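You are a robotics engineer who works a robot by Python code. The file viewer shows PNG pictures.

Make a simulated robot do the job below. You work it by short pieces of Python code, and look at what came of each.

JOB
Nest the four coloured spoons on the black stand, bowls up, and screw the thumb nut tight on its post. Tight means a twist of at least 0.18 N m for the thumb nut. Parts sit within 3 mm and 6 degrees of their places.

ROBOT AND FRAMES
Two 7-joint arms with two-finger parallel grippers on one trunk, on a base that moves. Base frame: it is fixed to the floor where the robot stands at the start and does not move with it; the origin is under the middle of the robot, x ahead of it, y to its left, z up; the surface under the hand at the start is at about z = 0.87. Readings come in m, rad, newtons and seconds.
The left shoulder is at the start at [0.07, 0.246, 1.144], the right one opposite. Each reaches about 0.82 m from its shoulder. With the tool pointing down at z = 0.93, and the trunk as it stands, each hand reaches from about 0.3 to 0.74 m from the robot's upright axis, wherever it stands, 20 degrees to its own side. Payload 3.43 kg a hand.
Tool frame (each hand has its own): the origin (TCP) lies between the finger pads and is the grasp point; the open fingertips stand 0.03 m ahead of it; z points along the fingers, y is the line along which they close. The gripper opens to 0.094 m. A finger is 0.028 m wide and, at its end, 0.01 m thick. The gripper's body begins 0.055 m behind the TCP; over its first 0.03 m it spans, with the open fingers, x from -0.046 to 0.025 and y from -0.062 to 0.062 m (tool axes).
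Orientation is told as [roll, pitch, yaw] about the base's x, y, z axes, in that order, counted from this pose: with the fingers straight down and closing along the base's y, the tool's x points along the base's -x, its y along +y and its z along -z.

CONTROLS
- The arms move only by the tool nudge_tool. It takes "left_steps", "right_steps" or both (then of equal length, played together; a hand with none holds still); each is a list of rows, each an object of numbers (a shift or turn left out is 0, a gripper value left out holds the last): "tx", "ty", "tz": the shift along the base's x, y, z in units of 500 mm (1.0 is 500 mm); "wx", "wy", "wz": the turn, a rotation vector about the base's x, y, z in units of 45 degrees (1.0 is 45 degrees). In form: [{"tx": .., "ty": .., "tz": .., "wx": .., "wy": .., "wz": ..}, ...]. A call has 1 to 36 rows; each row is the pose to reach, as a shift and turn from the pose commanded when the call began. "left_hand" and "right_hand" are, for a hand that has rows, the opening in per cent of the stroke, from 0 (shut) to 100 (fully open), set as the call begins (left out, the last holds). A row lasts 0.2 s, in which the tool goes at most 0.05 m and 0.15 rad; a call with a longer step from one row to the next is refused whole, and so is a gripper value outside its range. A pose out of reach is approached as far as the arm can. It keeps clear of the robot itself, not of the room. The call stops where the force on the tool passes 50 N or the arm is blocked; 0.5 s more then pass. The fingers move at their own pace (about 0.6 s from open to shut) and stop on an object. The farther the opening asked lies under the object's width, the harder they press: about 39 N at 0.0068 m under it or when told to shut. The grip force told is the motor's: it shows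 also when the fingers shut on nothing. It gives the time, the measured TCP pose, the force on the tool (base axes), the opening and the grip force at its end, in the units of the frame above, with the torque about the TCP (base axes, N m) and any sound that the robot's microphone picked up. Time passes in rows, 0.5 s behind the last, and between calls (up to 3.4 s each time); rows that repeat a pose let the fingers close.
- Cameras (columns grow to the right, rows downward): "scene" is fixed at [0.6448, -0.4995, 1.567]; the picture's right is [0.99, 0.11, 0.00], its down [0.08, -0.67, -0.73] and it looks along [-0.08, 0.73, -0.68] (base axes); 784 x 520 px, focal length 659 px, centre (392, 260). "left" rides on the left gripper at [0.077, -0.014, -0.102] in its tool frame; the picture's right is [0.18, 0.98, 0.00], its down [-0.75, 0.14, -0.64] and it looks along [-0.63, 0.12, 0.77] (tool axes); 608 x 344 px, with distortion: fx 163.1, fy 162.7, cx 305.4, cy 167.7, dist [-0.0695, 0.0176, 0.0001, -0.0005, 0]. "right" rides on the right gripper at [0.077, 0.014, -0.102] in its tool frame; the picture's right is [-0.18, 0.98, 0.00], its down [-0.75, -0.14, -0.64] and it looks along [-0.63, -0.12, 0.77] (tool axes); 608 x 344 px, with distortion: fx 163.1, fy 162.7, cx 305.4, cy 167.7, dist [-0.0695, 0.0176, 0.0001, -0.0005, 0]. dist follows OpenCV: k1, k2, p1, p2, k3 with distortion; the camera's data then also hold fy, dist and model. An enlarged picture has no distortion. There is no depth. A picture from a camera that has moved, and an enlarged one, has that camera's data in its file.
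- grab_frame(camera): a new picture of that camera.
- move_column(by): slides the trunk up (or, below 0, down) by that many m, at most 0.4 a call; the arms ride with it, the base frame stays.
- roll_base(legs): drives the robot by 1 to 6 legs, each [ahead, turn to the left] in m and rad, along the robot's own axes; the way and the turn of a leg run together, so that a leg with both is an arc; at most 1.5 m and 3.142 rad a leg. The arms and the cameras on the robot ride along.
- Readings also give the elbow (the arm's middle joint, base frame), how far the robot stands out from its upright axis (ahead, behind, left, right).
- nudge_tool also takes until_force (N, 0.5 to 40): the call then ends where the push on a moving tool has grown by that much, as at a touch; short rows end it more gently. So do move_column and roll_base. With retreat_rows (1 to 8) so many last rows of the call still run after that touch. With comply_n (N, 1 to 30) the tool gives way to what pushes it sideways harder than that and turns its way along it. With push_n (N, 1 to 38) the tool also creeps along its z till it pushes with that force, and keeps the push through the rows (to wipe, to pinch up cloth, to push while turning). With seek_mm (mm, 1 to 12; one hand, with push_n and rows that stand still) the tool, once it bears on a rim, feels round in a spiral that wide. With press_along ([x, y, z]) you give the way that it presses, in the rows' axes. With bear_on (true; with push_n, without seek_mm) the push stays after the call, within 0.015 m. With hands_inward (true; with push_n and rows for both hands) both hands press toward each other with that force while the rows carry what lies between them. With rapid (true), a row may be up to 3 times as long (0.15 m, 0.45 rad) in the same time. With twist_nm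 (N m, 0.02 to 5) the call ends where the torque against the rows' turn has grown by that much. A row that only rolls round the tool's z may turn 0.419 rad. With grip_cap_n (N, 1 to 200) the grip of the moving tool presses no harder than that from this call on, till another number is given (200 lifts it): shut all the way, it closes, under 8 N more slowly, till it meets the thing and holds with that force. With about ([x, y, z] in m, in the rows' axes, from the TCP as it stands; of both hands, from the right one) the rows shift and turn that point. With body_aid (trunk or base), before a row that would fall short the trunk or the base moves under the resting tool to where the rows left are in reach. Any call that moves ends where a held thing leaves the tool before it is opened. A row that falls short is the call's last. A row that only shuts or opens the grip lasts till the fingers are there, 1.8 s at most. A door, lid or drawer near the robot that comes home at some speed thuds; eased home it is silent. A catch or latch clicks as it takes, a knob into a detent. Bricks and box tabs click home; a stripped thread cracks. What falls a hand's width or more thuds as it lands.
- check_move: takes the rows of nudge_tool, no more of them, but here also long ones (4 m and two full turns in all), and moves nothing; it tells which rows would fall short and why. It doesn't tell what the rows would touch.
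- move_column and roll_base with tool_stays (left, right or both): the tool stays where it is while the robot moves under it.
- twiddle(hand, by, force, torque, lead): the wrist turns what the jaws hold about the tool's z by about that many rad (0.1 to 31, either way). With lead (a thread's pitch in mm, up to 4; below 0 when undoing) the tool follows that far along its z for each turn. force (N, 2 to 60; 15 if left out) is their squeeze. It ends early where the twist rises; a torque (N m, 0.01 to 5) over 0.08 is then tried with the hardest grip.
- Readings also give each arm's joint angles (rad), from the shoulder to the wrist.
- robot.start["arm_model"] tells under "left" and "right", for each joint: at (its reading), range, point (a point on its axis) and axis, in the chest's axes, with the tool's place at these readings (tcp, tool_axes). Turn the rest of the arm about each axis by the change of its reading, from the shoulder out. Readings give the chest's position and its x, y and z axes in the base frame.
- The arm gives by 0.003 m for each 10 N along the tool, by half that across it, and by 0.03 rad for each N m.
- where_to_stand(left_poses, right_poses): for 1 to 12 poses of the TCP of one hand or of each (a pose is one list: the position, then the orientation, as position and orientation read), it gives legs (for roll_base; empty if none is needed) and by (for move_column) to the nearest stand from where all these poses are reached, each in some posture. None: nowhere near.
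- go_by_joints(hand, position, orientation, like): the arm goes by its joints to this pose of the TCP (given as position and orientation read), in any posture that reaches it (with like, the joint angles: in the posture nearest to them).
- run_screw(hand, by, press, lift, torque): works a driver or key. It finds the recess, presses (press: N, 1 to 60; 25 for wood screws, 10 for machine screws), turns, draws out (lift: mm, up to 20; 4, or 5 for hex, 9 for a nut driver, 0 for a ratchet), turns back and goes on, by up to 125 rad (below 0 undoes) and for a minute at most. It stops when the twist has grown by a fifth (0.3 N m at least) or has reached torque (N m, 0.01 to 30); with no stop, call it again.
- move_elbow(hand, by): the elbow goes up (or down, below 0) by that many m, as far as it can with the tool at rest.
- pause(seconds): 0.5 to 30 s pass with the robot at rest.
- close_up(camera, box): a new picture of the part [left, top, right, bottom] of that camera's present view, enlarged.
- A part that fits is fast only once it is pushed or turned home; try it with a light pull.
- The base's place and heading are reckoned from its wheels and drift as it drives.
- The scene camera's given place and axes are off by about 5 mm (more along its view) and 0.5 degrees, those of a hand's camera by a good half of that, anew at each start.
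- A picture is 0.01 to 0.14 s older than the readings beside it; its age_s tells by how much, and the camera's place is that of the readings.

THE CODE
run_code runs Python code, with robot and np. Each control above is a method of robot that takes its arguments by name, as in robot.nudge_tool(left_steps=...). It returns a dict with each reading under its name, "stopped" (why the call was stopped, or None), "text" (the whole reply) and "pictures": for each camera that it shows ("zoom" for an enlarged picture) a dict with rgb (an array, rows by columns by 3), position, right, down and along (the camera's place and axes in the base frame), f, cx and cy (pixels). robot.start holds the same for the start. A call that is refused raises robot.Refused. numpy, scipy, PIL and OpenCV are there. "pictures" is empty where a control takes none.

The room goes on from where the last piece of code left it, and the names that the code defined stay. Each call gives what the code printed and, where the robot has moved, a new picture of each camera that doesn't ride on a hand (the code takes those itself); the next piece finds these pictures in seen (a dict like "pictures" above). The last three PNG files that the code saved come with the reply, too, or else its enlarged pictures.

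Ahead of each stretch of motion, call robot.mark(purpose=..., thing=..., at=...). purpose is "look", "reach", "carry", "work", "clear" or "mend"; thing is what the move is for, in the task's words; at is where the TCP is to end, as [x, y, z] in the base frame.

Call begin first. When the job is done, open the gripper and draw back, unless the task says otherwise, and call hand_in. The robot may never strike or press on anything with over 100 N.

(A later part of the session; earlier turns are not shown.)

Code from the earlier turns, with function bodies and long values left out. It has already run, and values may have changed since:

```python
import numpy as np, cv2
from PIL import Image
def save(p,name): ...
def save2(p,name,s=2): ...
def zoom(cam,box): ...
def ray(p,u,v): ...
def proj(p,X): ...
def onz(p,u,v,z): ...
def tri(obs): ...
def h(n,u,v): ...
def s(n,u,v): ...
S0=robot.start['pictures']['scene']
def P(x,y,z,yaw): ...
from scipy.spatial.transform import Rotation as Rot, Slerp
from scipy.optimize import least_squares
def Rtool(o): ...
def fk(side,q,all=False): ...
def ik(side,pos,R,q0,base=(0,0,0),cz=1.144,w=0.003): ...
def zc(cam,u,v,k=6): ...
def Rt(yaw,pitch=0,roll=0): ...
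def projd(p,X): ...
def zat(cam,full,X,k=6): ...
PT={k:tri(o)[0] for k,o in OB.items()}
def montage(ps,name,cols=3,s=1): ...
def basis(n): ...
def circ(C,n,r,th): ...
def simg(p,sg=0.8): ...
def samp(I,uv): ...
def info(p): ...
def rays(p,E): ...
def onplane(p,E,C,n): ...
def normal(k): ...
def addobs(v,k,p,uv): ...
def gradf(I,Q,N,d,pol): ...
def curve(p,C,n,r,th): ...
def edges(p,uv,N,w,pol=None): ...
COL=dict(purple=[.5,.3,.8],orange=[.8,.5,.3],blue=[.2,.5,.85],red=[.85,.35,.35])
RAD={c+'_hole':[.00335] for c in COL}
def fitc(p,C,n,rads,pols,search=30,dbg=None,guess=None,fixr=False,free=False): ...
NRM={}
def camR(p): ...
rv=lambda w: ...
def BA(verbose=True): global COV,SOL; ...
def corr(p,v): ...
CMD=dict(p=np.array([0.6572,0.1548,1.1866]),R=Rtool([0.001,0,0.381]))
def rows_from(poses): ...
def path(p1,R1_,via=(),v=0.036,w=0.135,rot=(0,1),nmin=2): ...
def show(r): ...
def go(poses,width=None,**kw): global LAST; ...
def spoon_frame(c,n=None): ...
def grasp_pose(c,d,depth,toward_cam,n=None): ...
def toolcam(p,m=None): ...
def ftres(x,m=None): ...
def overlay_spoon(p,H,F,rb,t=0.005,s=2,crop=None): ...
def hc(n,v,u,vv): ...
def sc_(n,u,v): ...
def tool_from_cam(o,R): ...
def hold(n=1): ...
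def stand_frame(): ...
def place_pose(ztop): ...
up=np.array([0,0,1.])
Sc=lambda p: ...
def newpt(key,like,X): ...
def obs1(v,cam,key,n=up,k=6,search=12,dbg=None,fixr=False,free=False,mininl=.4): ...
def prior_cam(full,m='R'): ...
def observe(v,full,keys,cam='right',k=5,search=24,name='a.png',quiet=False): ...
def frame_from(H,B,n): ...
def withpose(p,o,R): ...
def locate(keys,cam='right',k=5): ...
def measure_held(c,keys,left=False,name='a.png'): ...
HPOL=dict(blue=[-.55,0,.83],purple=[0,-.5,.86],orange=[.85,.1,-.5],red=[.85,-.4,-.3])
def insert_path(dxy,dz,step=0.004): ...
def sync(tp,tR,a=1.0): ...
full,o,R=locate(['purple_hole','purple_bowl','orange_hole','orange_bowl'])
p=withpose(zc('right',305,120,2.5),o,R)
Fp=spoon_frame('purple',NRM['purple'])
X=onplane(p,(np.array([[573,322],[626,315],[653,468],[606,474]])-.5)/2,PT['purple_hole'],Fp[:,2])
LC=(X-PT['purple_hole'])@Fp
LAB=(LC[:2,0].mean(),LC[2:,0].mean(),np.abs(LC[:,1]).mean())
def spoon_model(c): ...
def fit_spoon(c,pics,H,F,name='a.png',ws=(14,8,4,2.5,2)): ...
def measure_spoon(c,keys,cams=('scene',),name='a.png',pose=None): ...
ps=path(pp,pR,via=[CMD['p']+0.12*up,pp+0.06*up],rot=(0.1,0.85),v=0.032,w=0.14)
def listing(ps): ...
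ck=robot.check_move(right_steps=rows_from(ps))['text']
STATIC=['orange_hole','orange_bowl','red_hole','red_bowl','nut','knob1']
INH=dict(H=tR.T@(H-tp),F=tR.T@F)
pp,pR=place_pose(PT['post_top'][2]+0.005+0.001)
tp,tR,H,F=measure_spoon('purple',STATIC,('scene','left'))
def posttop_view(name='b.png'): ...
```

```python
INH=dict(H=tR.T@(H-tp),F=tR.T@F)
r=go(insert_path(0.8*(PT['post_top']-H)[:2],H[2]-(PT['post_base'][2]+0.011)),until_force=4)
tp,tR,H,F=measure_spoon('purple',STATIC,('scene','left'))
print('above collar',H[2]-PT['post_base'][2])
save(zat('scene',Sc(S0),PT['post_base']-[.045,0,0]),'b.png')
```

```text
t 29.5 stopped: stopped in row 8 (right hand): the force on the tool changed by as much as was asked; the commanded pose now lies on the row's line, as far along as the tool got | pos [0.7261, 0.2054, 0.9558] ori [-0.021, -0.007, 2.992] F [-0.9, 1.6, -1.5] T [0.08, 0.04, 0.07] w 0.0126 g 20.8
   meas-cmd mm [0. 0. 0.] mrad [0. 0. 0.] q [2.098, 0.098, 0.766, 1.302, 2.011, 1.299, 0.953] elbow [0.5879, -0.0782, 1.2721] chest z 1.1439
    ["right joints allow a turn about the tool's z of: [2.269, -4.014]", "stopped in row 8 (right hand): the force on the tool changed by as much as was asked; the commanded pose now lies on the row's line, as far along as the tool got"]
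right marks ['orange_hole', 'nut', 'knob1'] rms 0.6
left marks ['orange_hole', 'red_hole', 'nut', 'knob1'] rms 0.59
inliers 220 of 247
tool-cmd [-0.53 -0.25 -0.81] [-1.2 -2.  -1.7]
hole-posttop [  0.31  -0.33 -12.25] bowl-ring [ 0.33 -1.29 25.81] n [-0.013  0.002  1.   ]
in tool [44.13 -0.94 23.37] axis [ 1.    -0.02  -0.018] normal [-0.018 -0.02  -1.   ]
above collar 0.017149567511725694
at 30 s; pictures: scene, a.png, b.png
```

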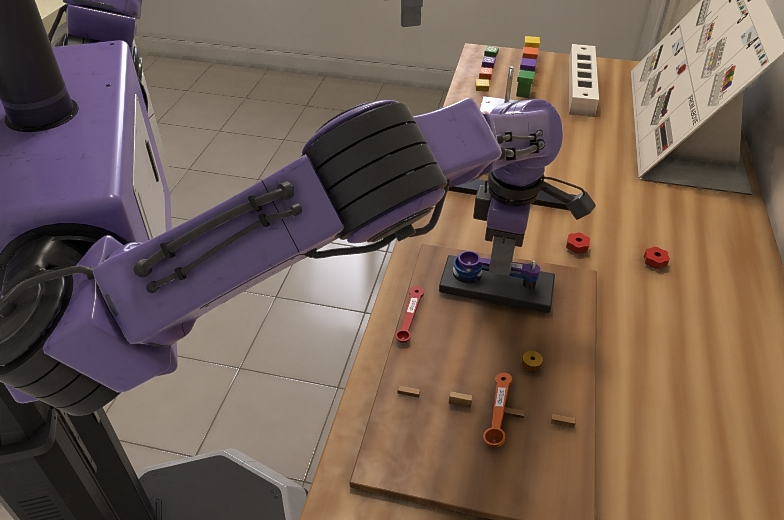

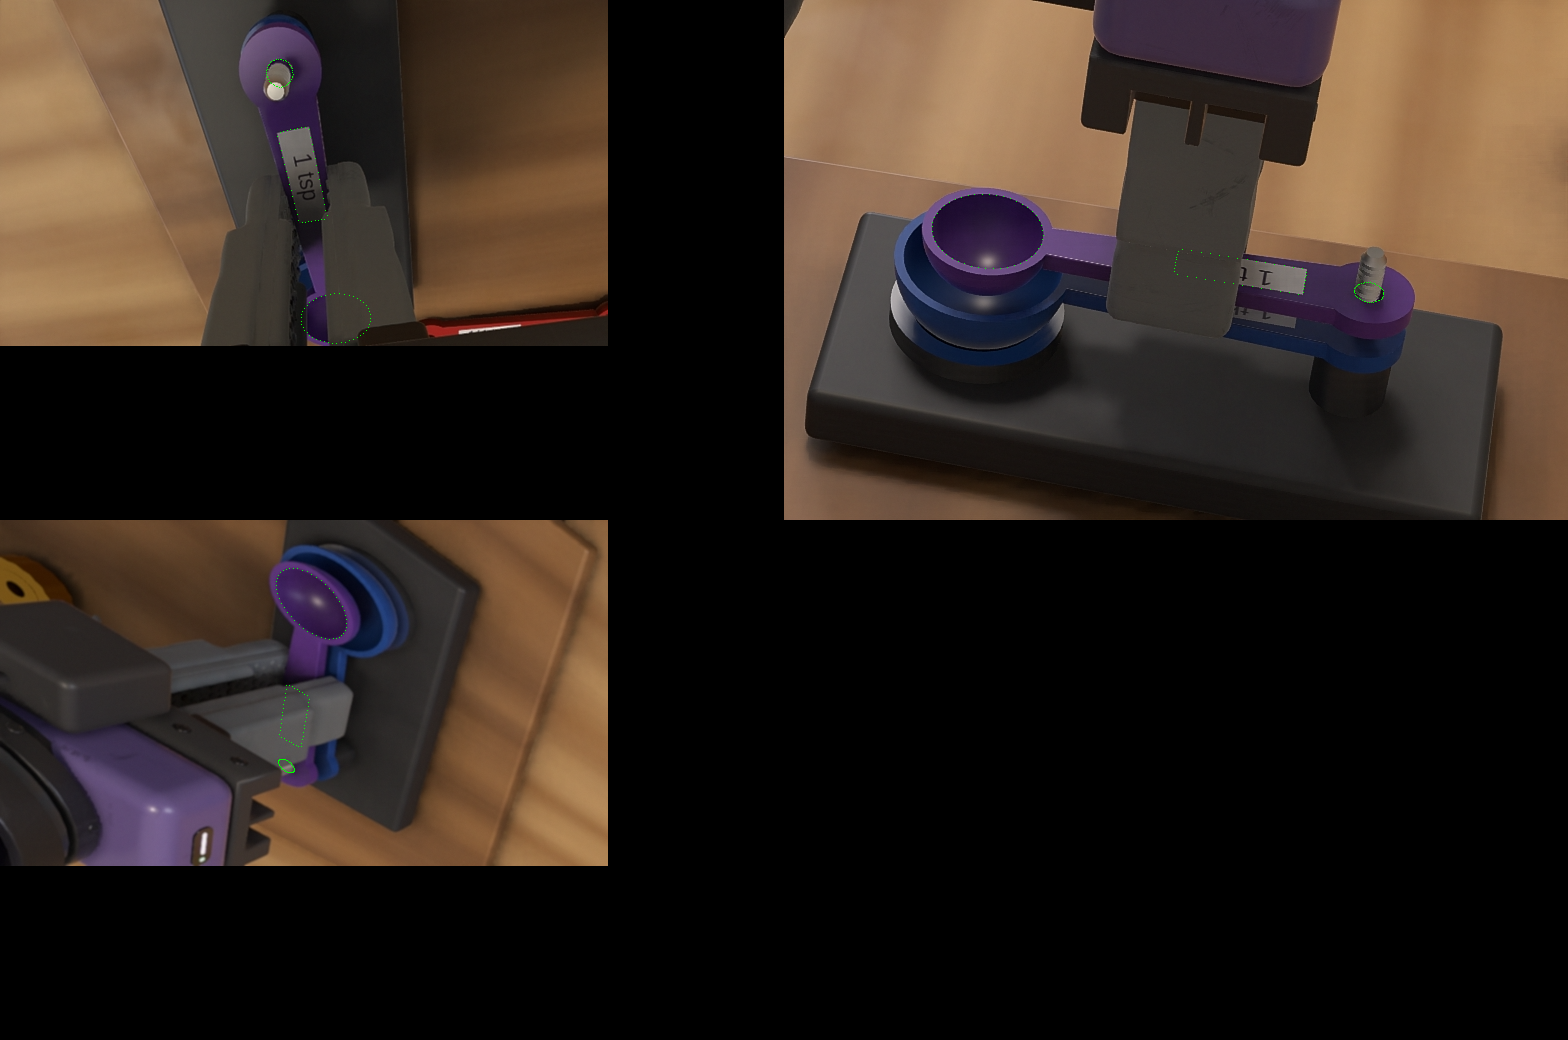

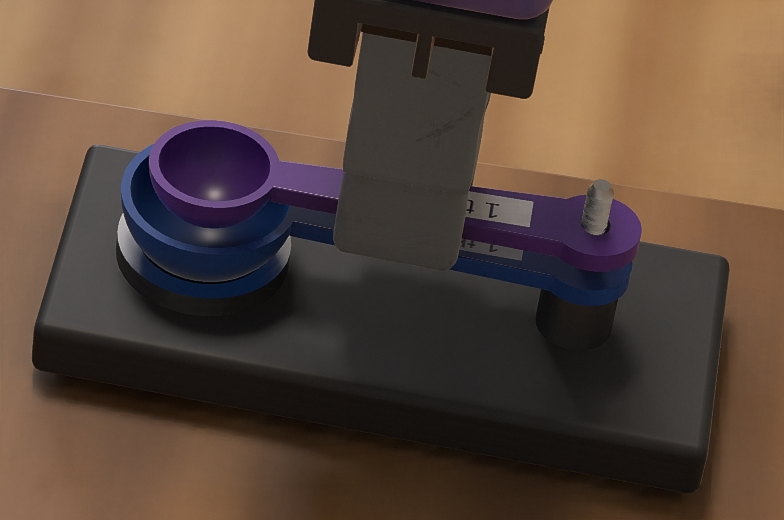

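```python
ps=[(CMD['p']+np.array([-.0005,.0008,-z]),CMD['R'].copy()) for z in(.001,.0035,.0057)]
r=go(ps,until_force=6)
tp,tR,H,F=measure_spoon('purple',STATIC,('scene','left'))
print('above collar',H[2]-PT['post_base'][2])
save(zat('scene',Sc(S0),PT['post_base']-[.045,0,0]),'b.png')
```

```text
t 30.5 stopped: None | pos [0.7263, 0.2062, 0.951] ori [-0.02, -0.004, 2.991] F [-0.8, 1.2, 2.3] T [0.0, -0.01, 0.0] w 0.0126 g 20.6
   meas-cmd mm [0.7 0.  0.9] mrad [-1.4 -2.8 -1. ] q [2.089, 0.093, 0.763, 1.299, 2.007, 1.288, 0.963] elbow [0.5903, -0.0758, 1.2664] chest z 1.144
    ["right joints allow a turn about the tool's z of: [2.269, -4.014]"]
right marks ['orange_hole', 'nut', 'knob1'] rms 0.6
left marks ['orange_hole', 'red_hole', 'nut', 'knob1'] rms 0.42
inliers 220 of 238
tool-cmd [ 0.17 -0.38  0.17] [-2.2 -5.9 -3.5]
hole-posttop [  0.6    0.14 -16.63] bowl-ring [ 0.65 -0.62 21.02] n [-0.017  0.004  1.   ]
in tool [44.14 -0.86 23.2 ] axis [ 1.    -0.02  -0.018] normal [-0.019 -0.021 -1.   ]
above collar 0.012773377097978988
at 31 s; pictures: scene, a.png, b.png
```

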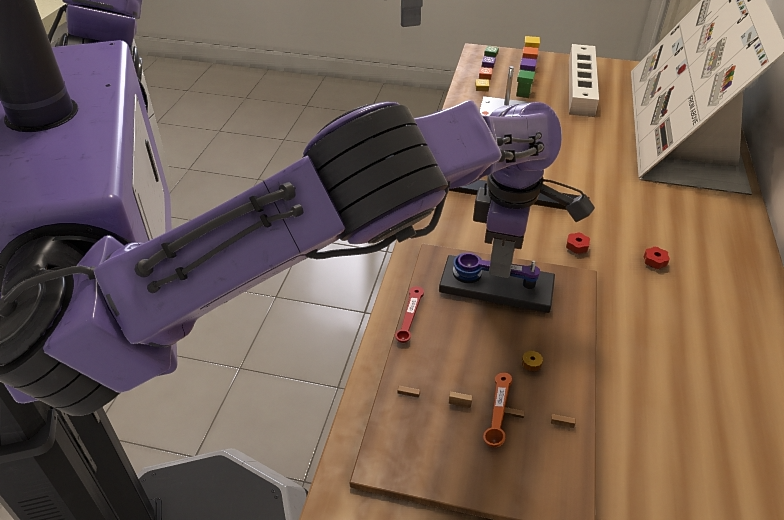

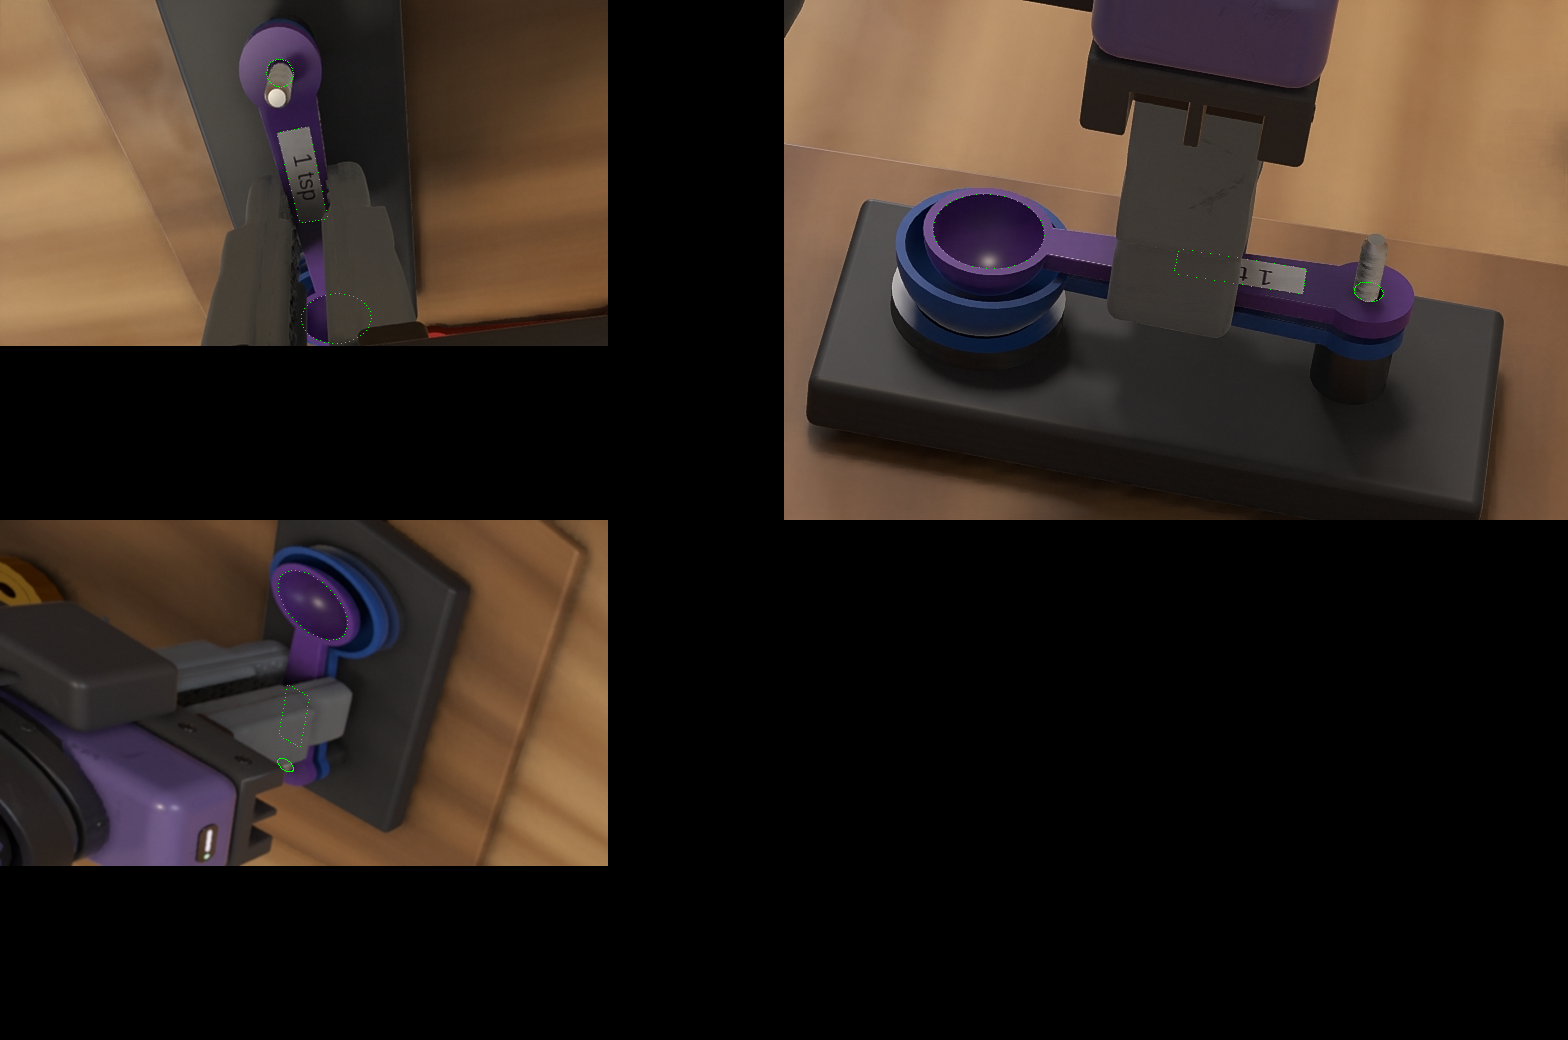

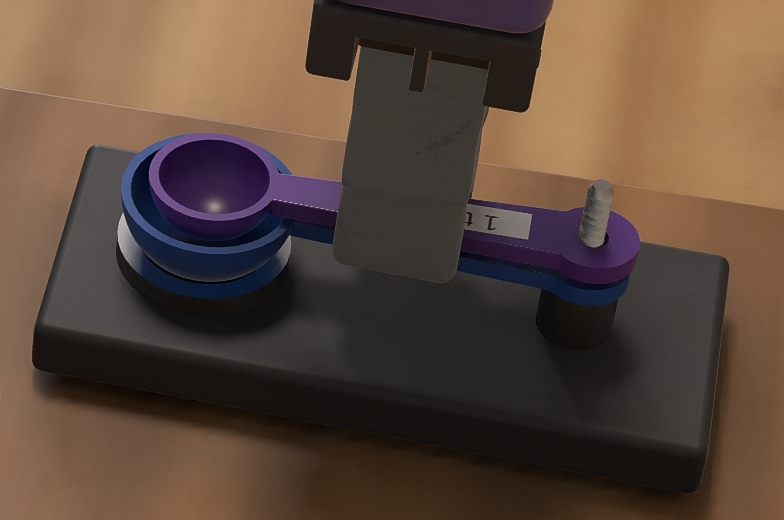

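```python
robot.mark(purpose='clear',thing='purple spoon',at=CMD['p'].tolist())
r=go(hold(1),width=0.027)
tp,tR,H,F=measure_spoon('purple',STATIC,('scene','left'),pose=(PT['post_base']+.01*up,stand_frame()))
print('above collar',H[2]-PT['post_base'][2])
save(zat('scene',Sc(S0),PT['post_base']-[.045,0,0]),'b.png')
for k in('orange_hole','orange_bowl','red_hole','red_bowl','purple_hole','blue_hole','nut'):print(k,PT[k])
```

```text
t 31.3 stopped: None | pos [0.7252, 0.2072, 0.95] ori [-0.02, -0.002, 2.991] F [-0.1, 0.1, 0.0] T [-0.01, 0.0, 0.02] w 0.0264 g 0.0
   meas-cmd mm [-0.4  1.  -0.1] mrad [-1.7 -4.8 -1. ] q [2.087, 0.093, 0.763, 1.3, 2.005, 1.285, 0.965] elbow [0.5882, -0.0767, 1.2701] chest z 1.144
    ['right_mean force: [-0.39, 0.06, 1.05]', "right joints allow a turn about the tool's z of: [2.269, -4.014]"]
right marks ['orange_hole', 'nut', 'knob1'] rms 0.36
left marks ['orange_hole', 'red_hole', 'nut', 'knob1'] rms 0.44
inliers 249 of 266
tool-cmd [ 0.41 -0.15 -1.17] [-2.  -6.3 -3.4]
hole-posttop [  0.37  -0.04 -19.56] bowl-ring [ 0.32 -1.5  19.73] n [ 0.    -0.003  1.   ]
in tool [43.73 -0.32 24.8 ] axis [ 1.    -0.027  0.001] normal [ 0.    -0.017 -1.   ]
above collar 0.009841533485786313
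orange_hole [0.7322583  0.03599442 0.88753317]
orange_bowl [ 0.72015142 -0.05314162  0.89318033]
red_hole [0.60885174 0.17961568 0.88600179]
red_bowl [0.59821352 0.09028687 0.89080959]
purple_hole [0.64664286 0.01096804 0.88654332]
blue_hole [ 0.79472866 -0.08305705  0.88715946]
nut [0.76916945 0.0670103  0.89579652]
at 31 s; pictures: scene, a.png, b.png
```

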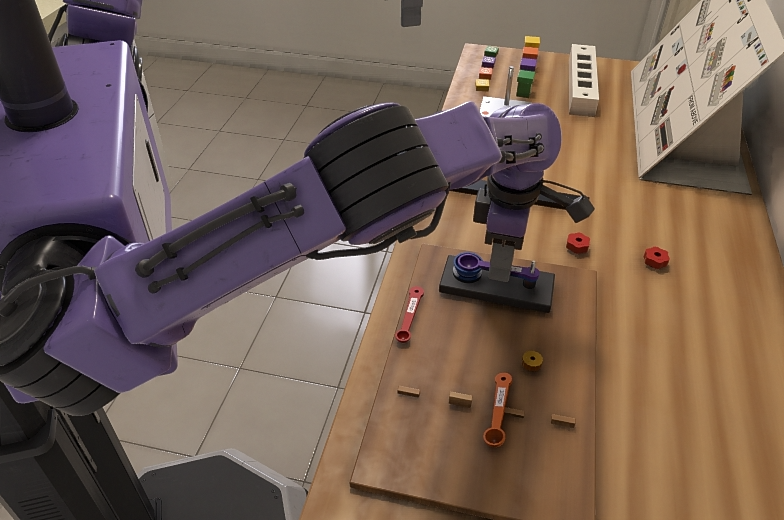

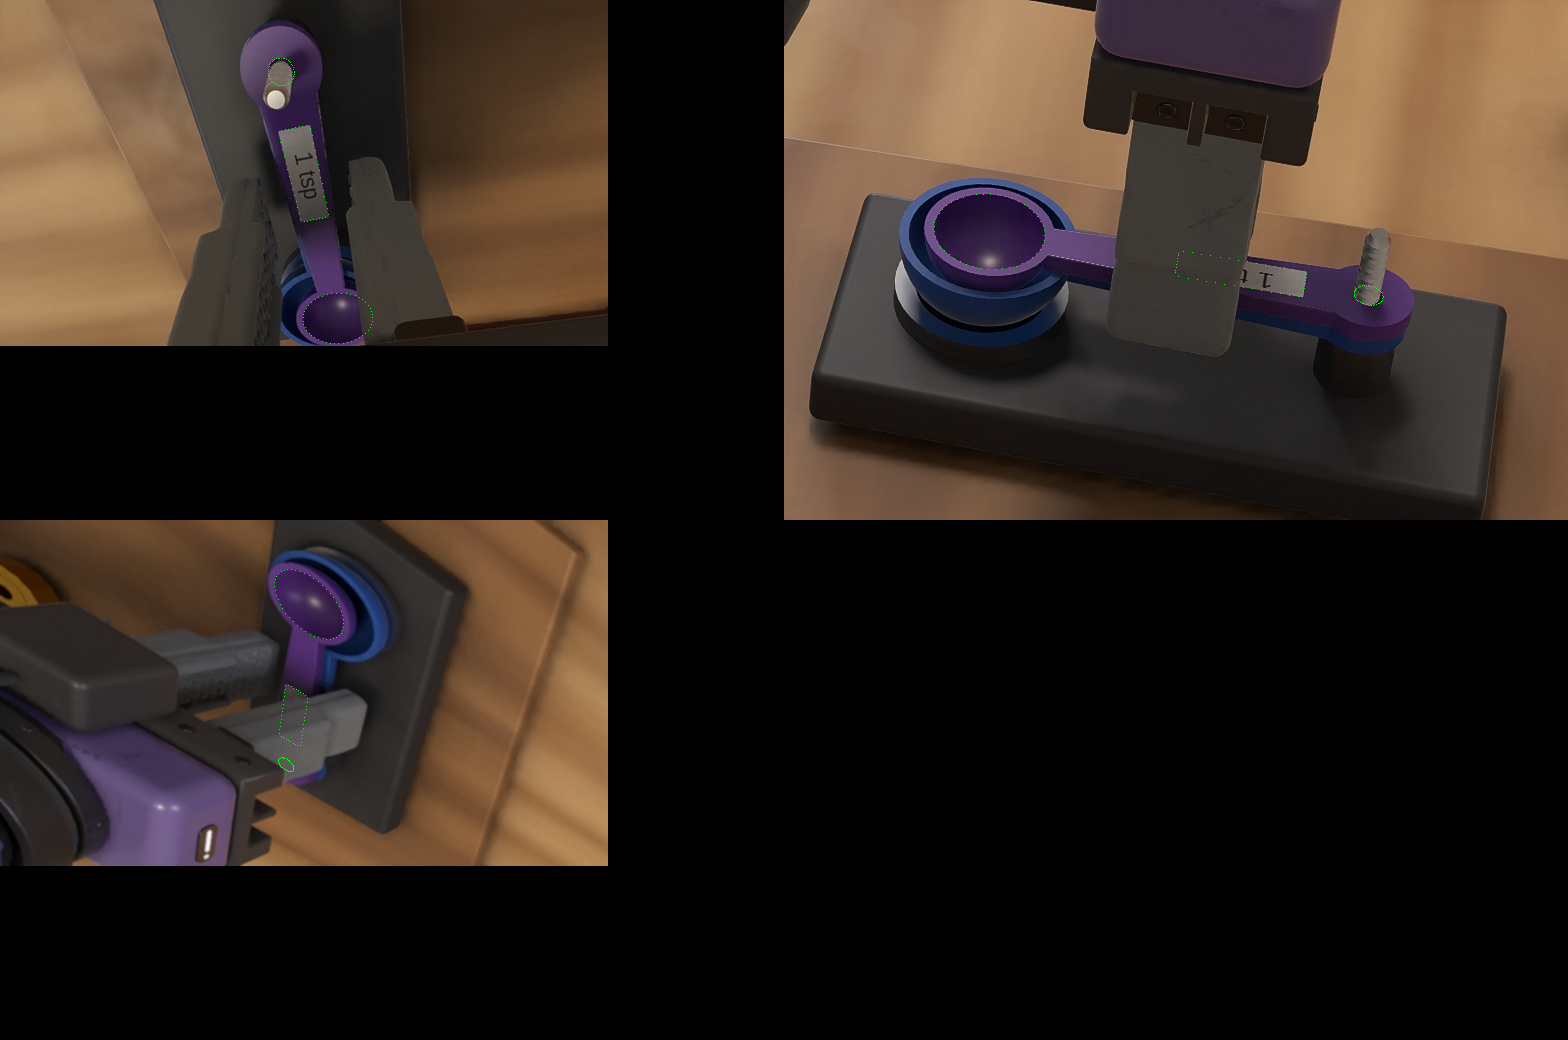

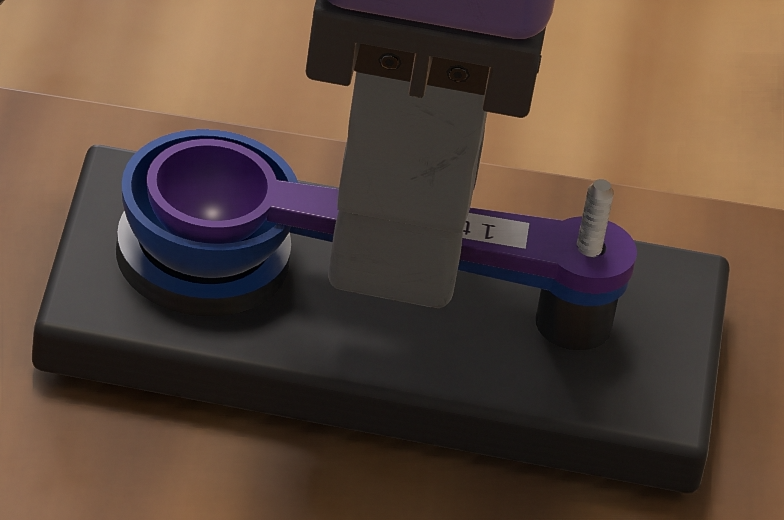

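```python
ORDER=['blue','purple','orange','red']
def stack_check(n,name='c.png'):
    p=Sc(zat('scene',Sc(S0),PT['post_base']-[.045,0,0]));dbg=[];SF=stand_frame();out={}
    for i,c in enumerate(ORDER[:n]):
        X=np.r_[PT['ring'][:2],PT['post_base'][2]+.005*(i+1)-.0001]
        f=fitc(p,X,up,RAD[c+'_bowl'],[COL[c] if c!='blue' else [-.3,.5,.8]],search=18,fixr=True,dbg=dbg)
        out[c]=(f['C']-X)@SF;print(c,'bowl off (along, across) mm',np.round(out[c][:2]*1e3,2),round(f['inl'],2))
    montage(dbg,name,cols=4,s=1.5);return out
stack_check(2)
sync(tp,tR,.6)
ZB=PT['red_hole'][2]-0.0056
Fo=spoon_frame('orange');nO=rv(Fo[:,0]*np.radians(-2.5))@Fo[:,2];print(nO,ZB)
gp,gR=grasp_pose('orange',0.0238,0.0062,True,nO)
def tipz(p_,R_,w): return np.round([(p_+R_@[sx*.014,sy*y,.03])[2]-ZB for sx in(1,-1) for sy in(1,-1) for y in(.007,w/2+.01)],4)
print(tipz(gp,gR,.027))
pre=gp-0.022*gR[:,2]
ps=path(pre,gR,via=[CMD['p']+0.10*up,pre+0.08*up],rot=(0.12,0.88),v=0.036,w=0.142)
for p_,R_ in ps: print(np.round(p_,3))
print(robot.check_move(right_steps=rows_from(ps))['text'])
```

```text
blue bowl off (along, across) mm [0.19 1.74] 0.56
purple bowl off (along, across) mm [ 0.53 -1.47] 0.96
[-0.03479793  0.0678961   0.99708536] 0.8804017898437911
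[0.0019 0.0026 0.0013 0.0005 0.0036 0.0043 0.003  0.0023]
[0.726 0.204 0.965]
[0.726 0.191 0.99 ]
[0.726 0.172 1.003]
[0.726 0.157 1.008]
[0.726 0.144 1.01 ]
[0.726 0.131 1.011]
[0.727 0.118 1.01 ]
[0.727 0.105 1.009]
[0.727 0.092 1.006]
[0.727 0.079 1.002]
[0.727 0.066 0.997]
[0.727 0.051 0.989]
[0.727 0.033 0.974]
[0.727 0.018 0.95 ]
[0.727 0.016 0.935]
every row is in reach
at 31 s; pictures: scene, c.png
```

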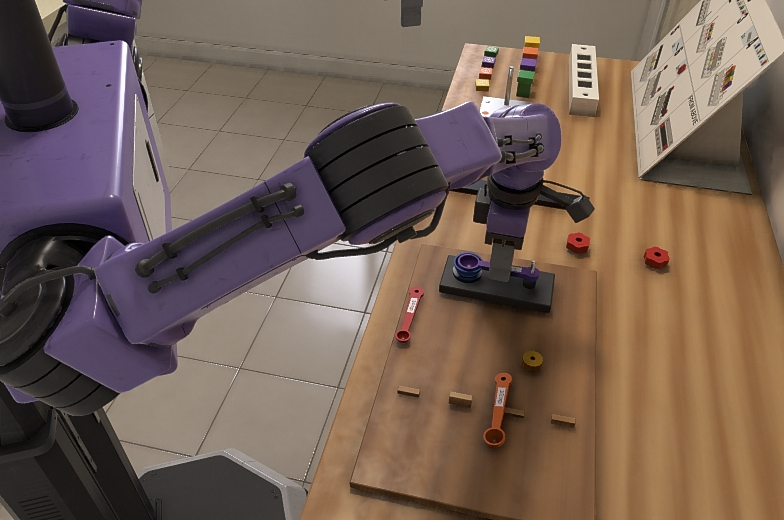

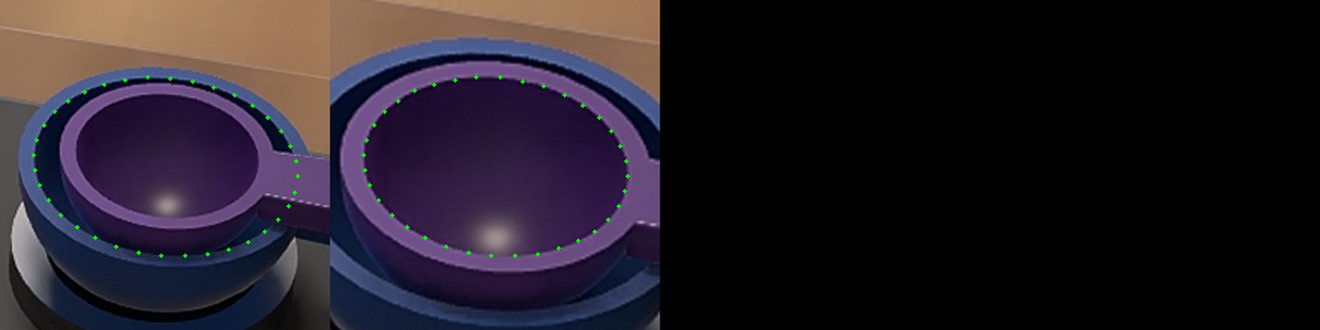

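```python
robot.mark(purpose='reach',thing='orange spoon',at=gp.tolist())
r=go(ps)
full,o,R=locate(['orange_hole','orange_bowl','nut','red_bowl']);tp,tR=tool_from_cam(o,R)
print((tp-CMD['p'])*1e3,Rot.from_matrix(tR@CMD['R'].T).as_rotvec()*1e3,'hole in tool',tR.T@(PT['orange_hole']-tp)*1e3,'bowl',tR.T@(PT['orange_bowl']-tp)*1e3)
save2(zc('right',305,120,2.5),'b.png')
```

```text
t 34.7 stopped: None | pos [0.7311, 0.0174, 0.9368] ori [0.041, -0.063, -1.703] F [0.2, 0.9, 0.4] T [-0.01, 0.0, -0.01] w 0.0264 g 0.0
   meas-cmd mm [3.6 1.8 2.1] mrad [0.  2.6 2.6] q [2.278, 0.607, 0.627, 1.824, 1.663, 1.265, -0.581] elbow [0.5906, -0.2311, 1.2881] chest z 1.1453
    ["right joints allow a turn about the tool's z of: [3.665, -2.269]"]
right marks ['orange_hole', 'orange_bowl', 'nut', 'red_bowl'] rms 0.6
[2.16734064 1.20627882 1.89216652] [ 0.79367911 -0.25201018  1.88677144] hole in tool [22.39524904 -2.04109323 47.71280155] bowl [-67.73613281  -2.20661305  47.63154061]
at 35 s; pictures: scene, b.png
```

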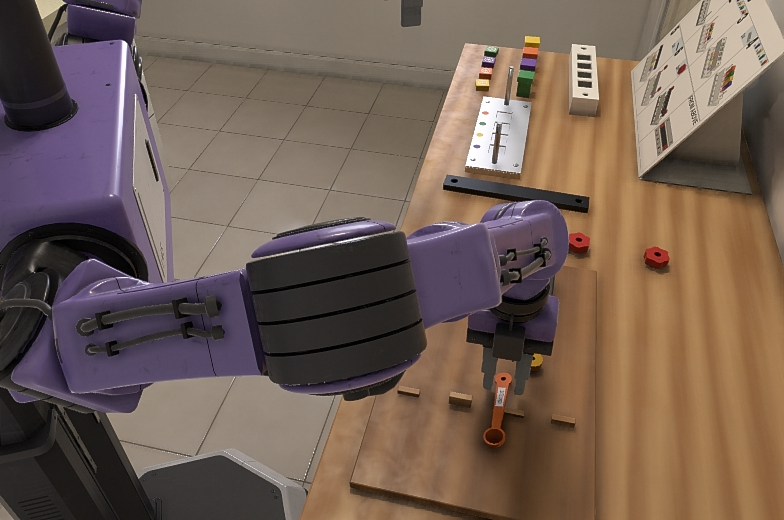

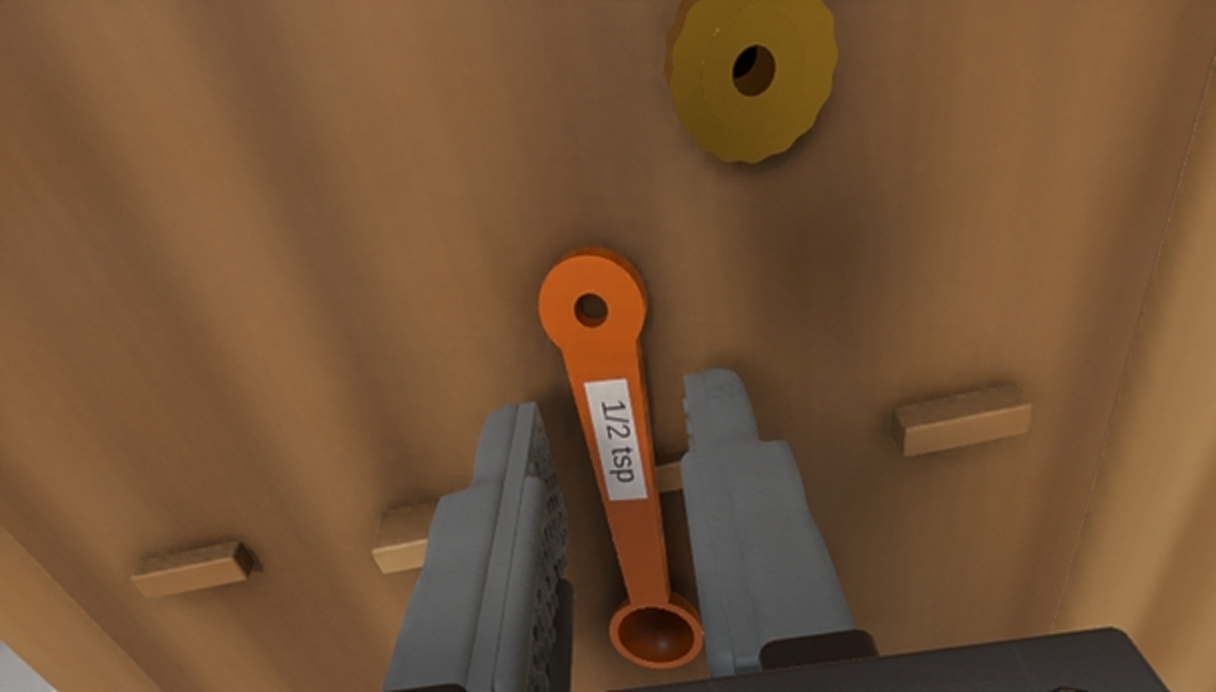

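```python
sync(tp,tR,.75)
gp,gR=grasp_pose('orange',0.0232,0.0057,True,nO);gp=gp+[.0004,0,0]
r=go(path(gp,gR,via=[gp-0.012*gR[:,2]],v=0.012),until_force=6)
full,o,R=locate(['orange_hole','orange_bowl','nut','red_bowl']);tp,tR=tool_from_cam(o,R)
print((tp-CMD['p'])*1e3,'hole in tool',tR.T@(PT['orange_hole']-tp)*1e3,'bowl',tR.T@(PT['orange_bowl']-tp)*1e3,tipz(tp,tR,.027))
save2(zc('right',305,120,2.5),'b.png');save(zat('scene',Sc(S0),tp-[0,.01,.03]),'c.png')
```

```text
t 36.2 stopped: None | pos [0.7278, 0.0158, 0.9134] ori [0.045, -0.063, -1.703] F [0.9, -0.3, 0.6] T [0.0, 0.02, 0.0] w 0.0264 g 0.1
   meas-cmd mm [-0.9  1.1  0.2] mrad [-0.5 -1.3  2.9] q [2.232, 0.606, 0.616, 1.829, 1.639, 1.213, -0.538] elbow [0.5922, -0.2265, 1.2777] chest z 1.1453
    ["right joints allow a turn about the tool's z of: [3.491, -2.443]"]
right marks ['orange_hole', 'nut', 'red_bowl'] rms 0.42
[-1.10665025  0.22010187  0.52128981] hole in tool [23.11718082  0.71147594 24.85239137] bowl [-67.01438457   0.7270654   24.87830612] [0.0028 0.0036 0.0022 0.0015 0.0046 0.0053 0.004  0.0033]
at 36 s; pictures: scene, b.png, c.png
```

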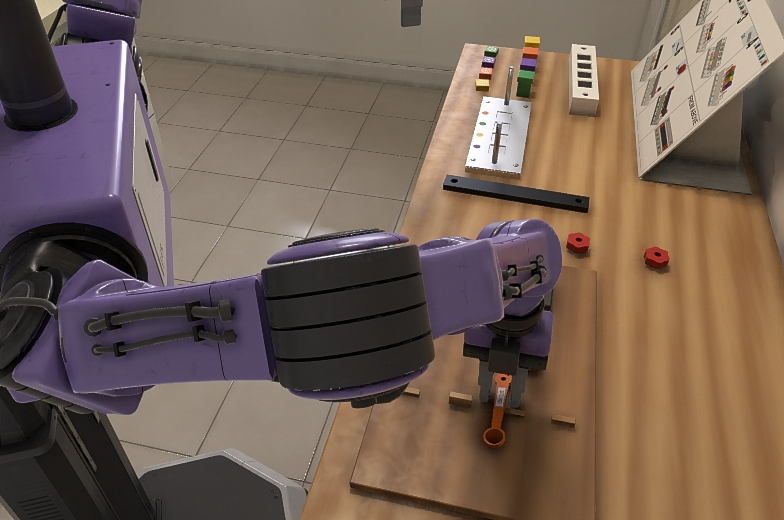

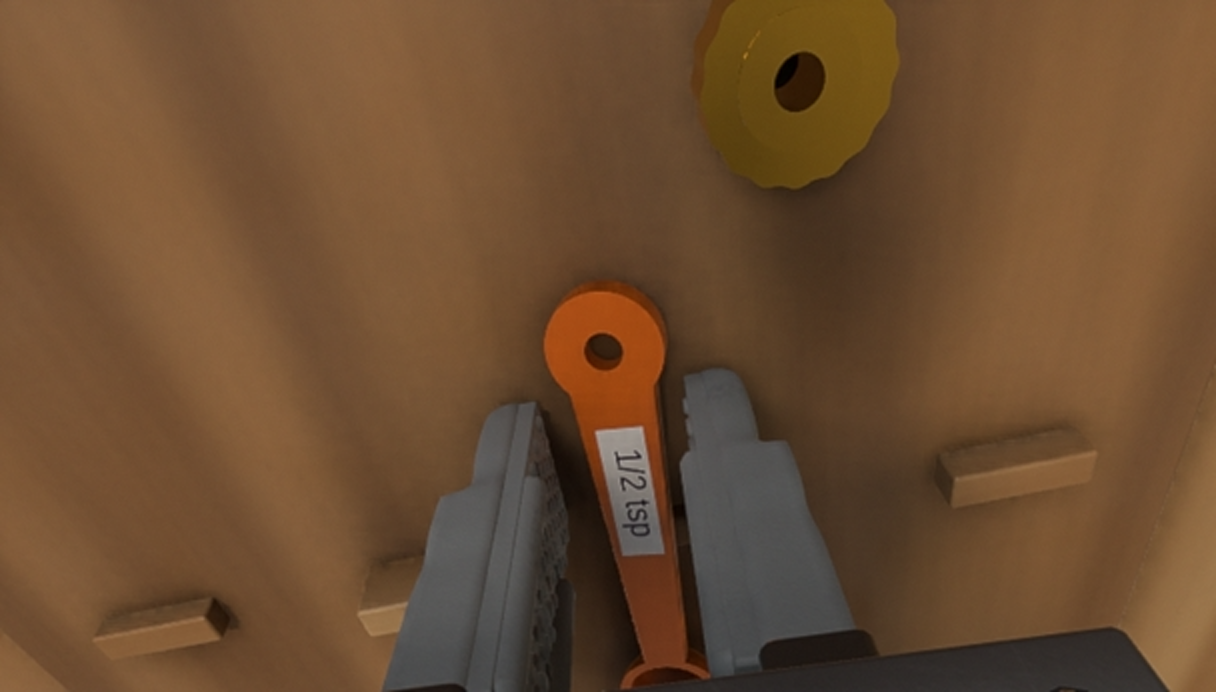

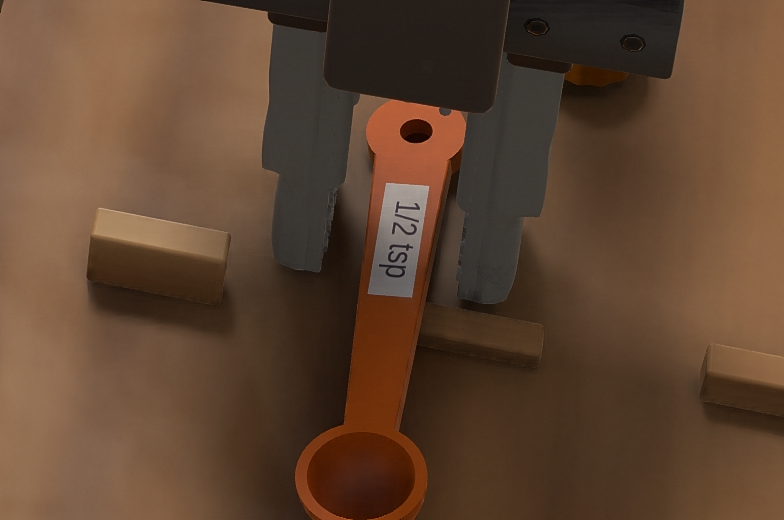

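```python
sync(tp,tR,1)
p1=CMD['p']+[.0009,0,-.0006]
INH=dict(H=tR.T@(PT['orange_hole']-p1),F=tR.T@spoon_frame('orange',NRM['orange']))
r=go([(p1,CMD['R'].copy())]*3,width=0,grip_cap_n=28)
tp,tR,H,F=measure_spoon('orange',['nut','red_bowl'])
save(zat('scene',Sc(S0),tp-[0,.015,.03]),'c.png')
```

```text
t 37.4 stopped: None | pos [0.7278, 0.0158, 0.913] ori [0.039, -0.061, -1.705] F [-2.6, 1.2, 2.2] T [-0.05, 0.04, -0.02] w 0.0146 g 23.2
   meas-cmd mm [-0.7  0.9 -0.1] mrad [2.5 4.  0.7] q [2.229, 0.607, 0.618, 1.826, 1.642, 1.213, -0.545] elbow [0.5925, -0.2285, 1.2789] chest z 1.1448
    ['right_mean force: [-1.69, 0.62, 2.71]', "right joints allow a turn about the tool's z of: [3.491, -2.443]"]
right marks ['nut', 'red_bowl'] rms 0.37
inliers 180 of 236
tool-cmd [-0.94 -0.02  0.21] [3.3 2.7 1.1]
hole-posttop [ -38.24 -164.25  -56.28] bowl-ring [  41.5  -266.4   -11.22] n [-0.138  0.079  0.987]
in tool [22.85 -0.65 24.61] axis [ 1.    -0.027  0.003] normal [ 0.    -0.107 -0.994]
at 37 s; pictures: scene, a.png, c.png
```

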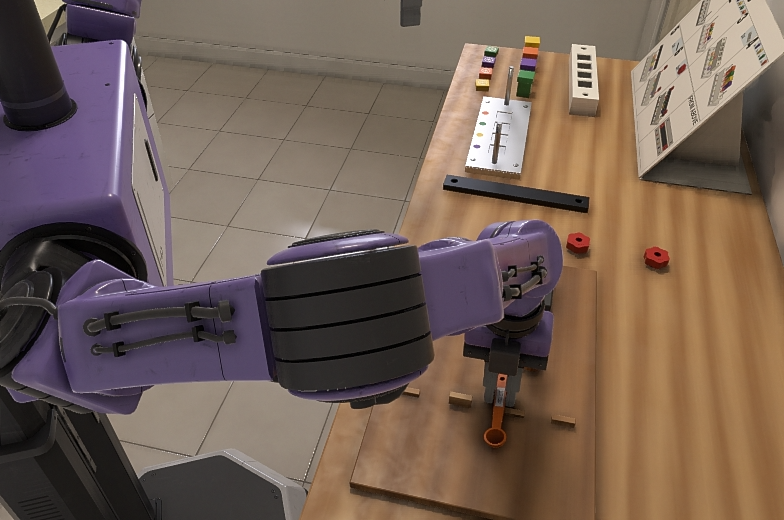

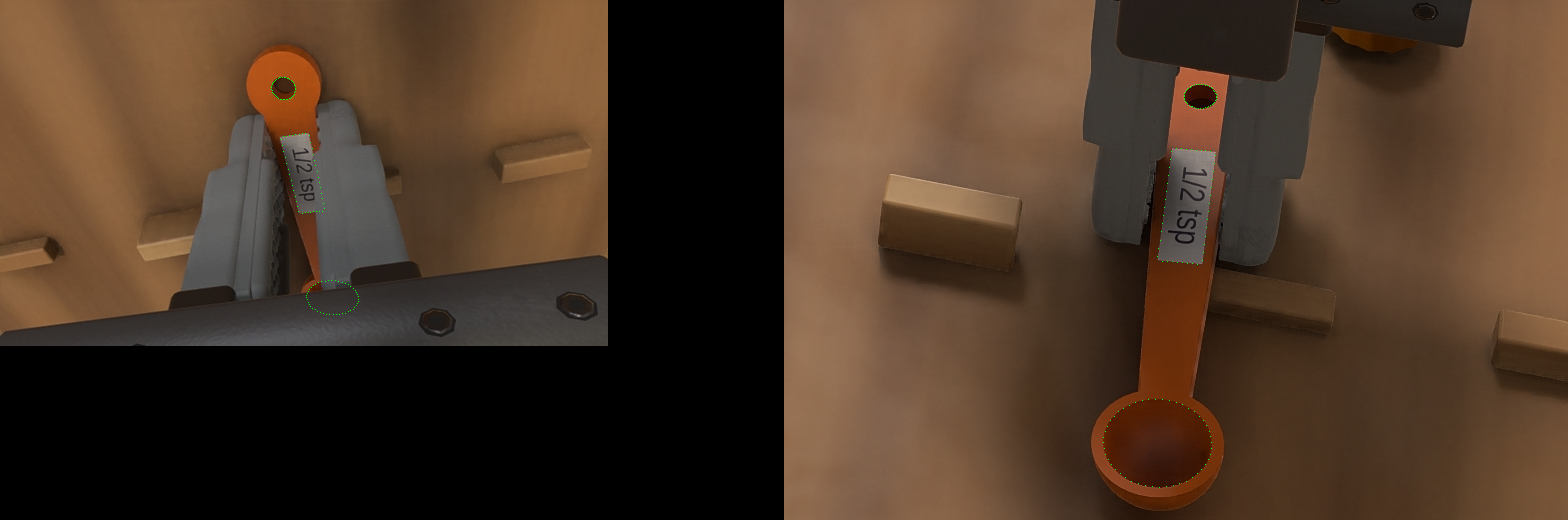

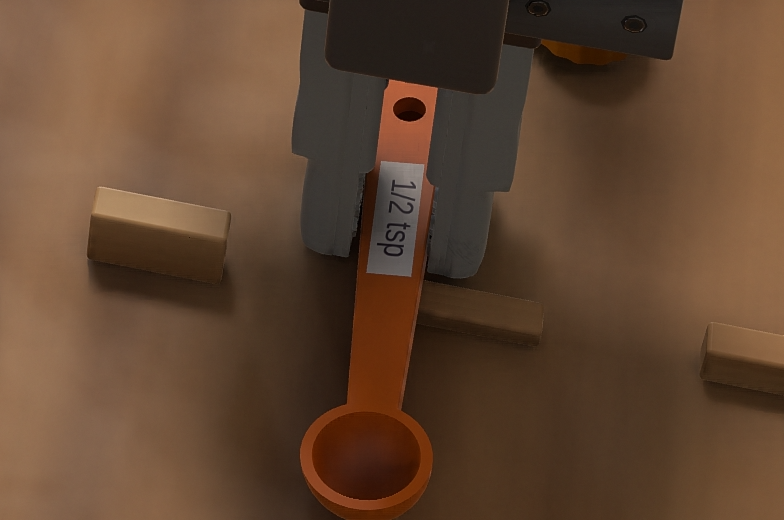

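```python
INH=dict(H=tR.T@(H-tp),F=tR.T@F);sync(tp,tR,.3)
def place_pose(ztop,across=0.):
    R_=rv([0,0,-across/.09])@stand_frame()@INH['F'].T;return np.r_[PT['post_top'][:2],ztop]-R_@INH['H'],R_
pp,pR=place_pose(PT['post_top'][2]+0.005+0.005,-.001)
ps=path(pp,pR,via=[CMD['p']+0.12*up,pp+0.055*up],rot=(0.1,0.88),v=0.032,w=0.14);listing(ps)
ck=robot.check_move(right_steps=rows_from(ps))['text'];print(ck);assert 'every row' in ck
robot.mark(purpose='carry',thing='orange spoon',at=place_pose(PT['post_base'][2]+.016)[0].tolist())
r=go(ps)
STATIC=['red_hole','red_bowl','nut','knob1']
tp,tR,H,F=measure_spoon('orange',STATIC,('scene','left'))
save2(zc('right',298,115,4),'b.png')
```

```text
[0.728 0.016 0.927] hole [0.732 0.037 0.901] bowl [ 0.722 -0.053  0.907]
[0.729 0.022 0.95 ] hole [0.732 0.043 0.924] bowl [ 0.722 -0.046  0.93 ]
[0.73  0.037 0.975] hole [0.736 0.058 0.949] bowl [ 0.717 -0.03   0.954]
[0.732 0.052 0.988] hole [0.739 0.072 0.963] bowl [ 0.71  -0.013  0.966]
[0.733 0.064 0.996] hole [0.743 0.084 0.971] bowl [0.703 0.004 0.974]
[0.734 0.077 1.002] hole [0.747 0.095 0.977] bowl [0.696 0.021 0.979]
[0.735 0.089 1.007] hole [0.75  0.106 0.982] bowl [0.691 0.038 0.983]
[0.736 0.101 1.01 ] hole [0.753 0.116 0.985] bowl [0.685 0.057 0.986]
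[0.737 0.113 1.012] hole [0.756 0.126 0.988] bowl [0.681 0.076 0.987]
[0.739 0.125 1.013] hole [0.759 0.136 0.989] bowl [0.678 0.096 0.988]
[0.74  0.137 1.014] hole [0.761 0.145 0.989] bowl [0.676 0.117 0.989]
[0.741 0.15  1.013] hole [0.763 0.156 0.988] bowl [0.675 0.139 0.988]
[0.742 0.163 1.01 ] hole [0.765 0.167 0.986] bowl [0.675 0.161 0.986]
[0.744 0.179 1.005] hole [0.767 0.18  0.981] bowl [0.677 0.186 0.98 ]
[0.746 0.197 0.991] hole [0.769 0.197 0.966] bowl [0.679 0.208 0.966]
[0.746 0.201 0.978] hole [0.769 0.2   0.954] bowl [0.68  0.212 0.954]
every row is in reach
t 41.2 stopped: None | pos [0.7455, 0.2012, 0.9753] ori [-0.109, -0.003, 2.981] F [-0.1, -0.3, -0.4] T [0.05, 0.01, -0.03] w 0.0146 g 22.8
   meas-cmd mm [-0.4  0.6 -2.8] mrad [ 2.3  3.1 -2.6] q [2.117, 0.173, 0.791, 1.311, 2.012, 1.257, 0.937] elbow [0.5927, -0.099, 1.2751] chest z 1.1444
    ["right joints allow a turn about the tool's z of: [2.443, -3.84]"]
right marks ['nut', 'knob1'] rms 0.62
left marks ['red_hole', 'nut', 'knob1'] rms 0.37
inliers 226 of 252
tool-cmd [-0.43 -0.36 -2.15] [-0.4  0.8 -3.7]
hole-posttop [-0.38 -0.36  7.78] bowl-ring [-0.32 -0.98 47.59] n [0.007 0.005 1.   ]
in tool [22.91 -0.74 24.68] axis [ 1.    -0.026  0.009] normal [ 0.006 -0.112 -0.994]
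at 41 s; pictures: scene, a.png, b.png
```

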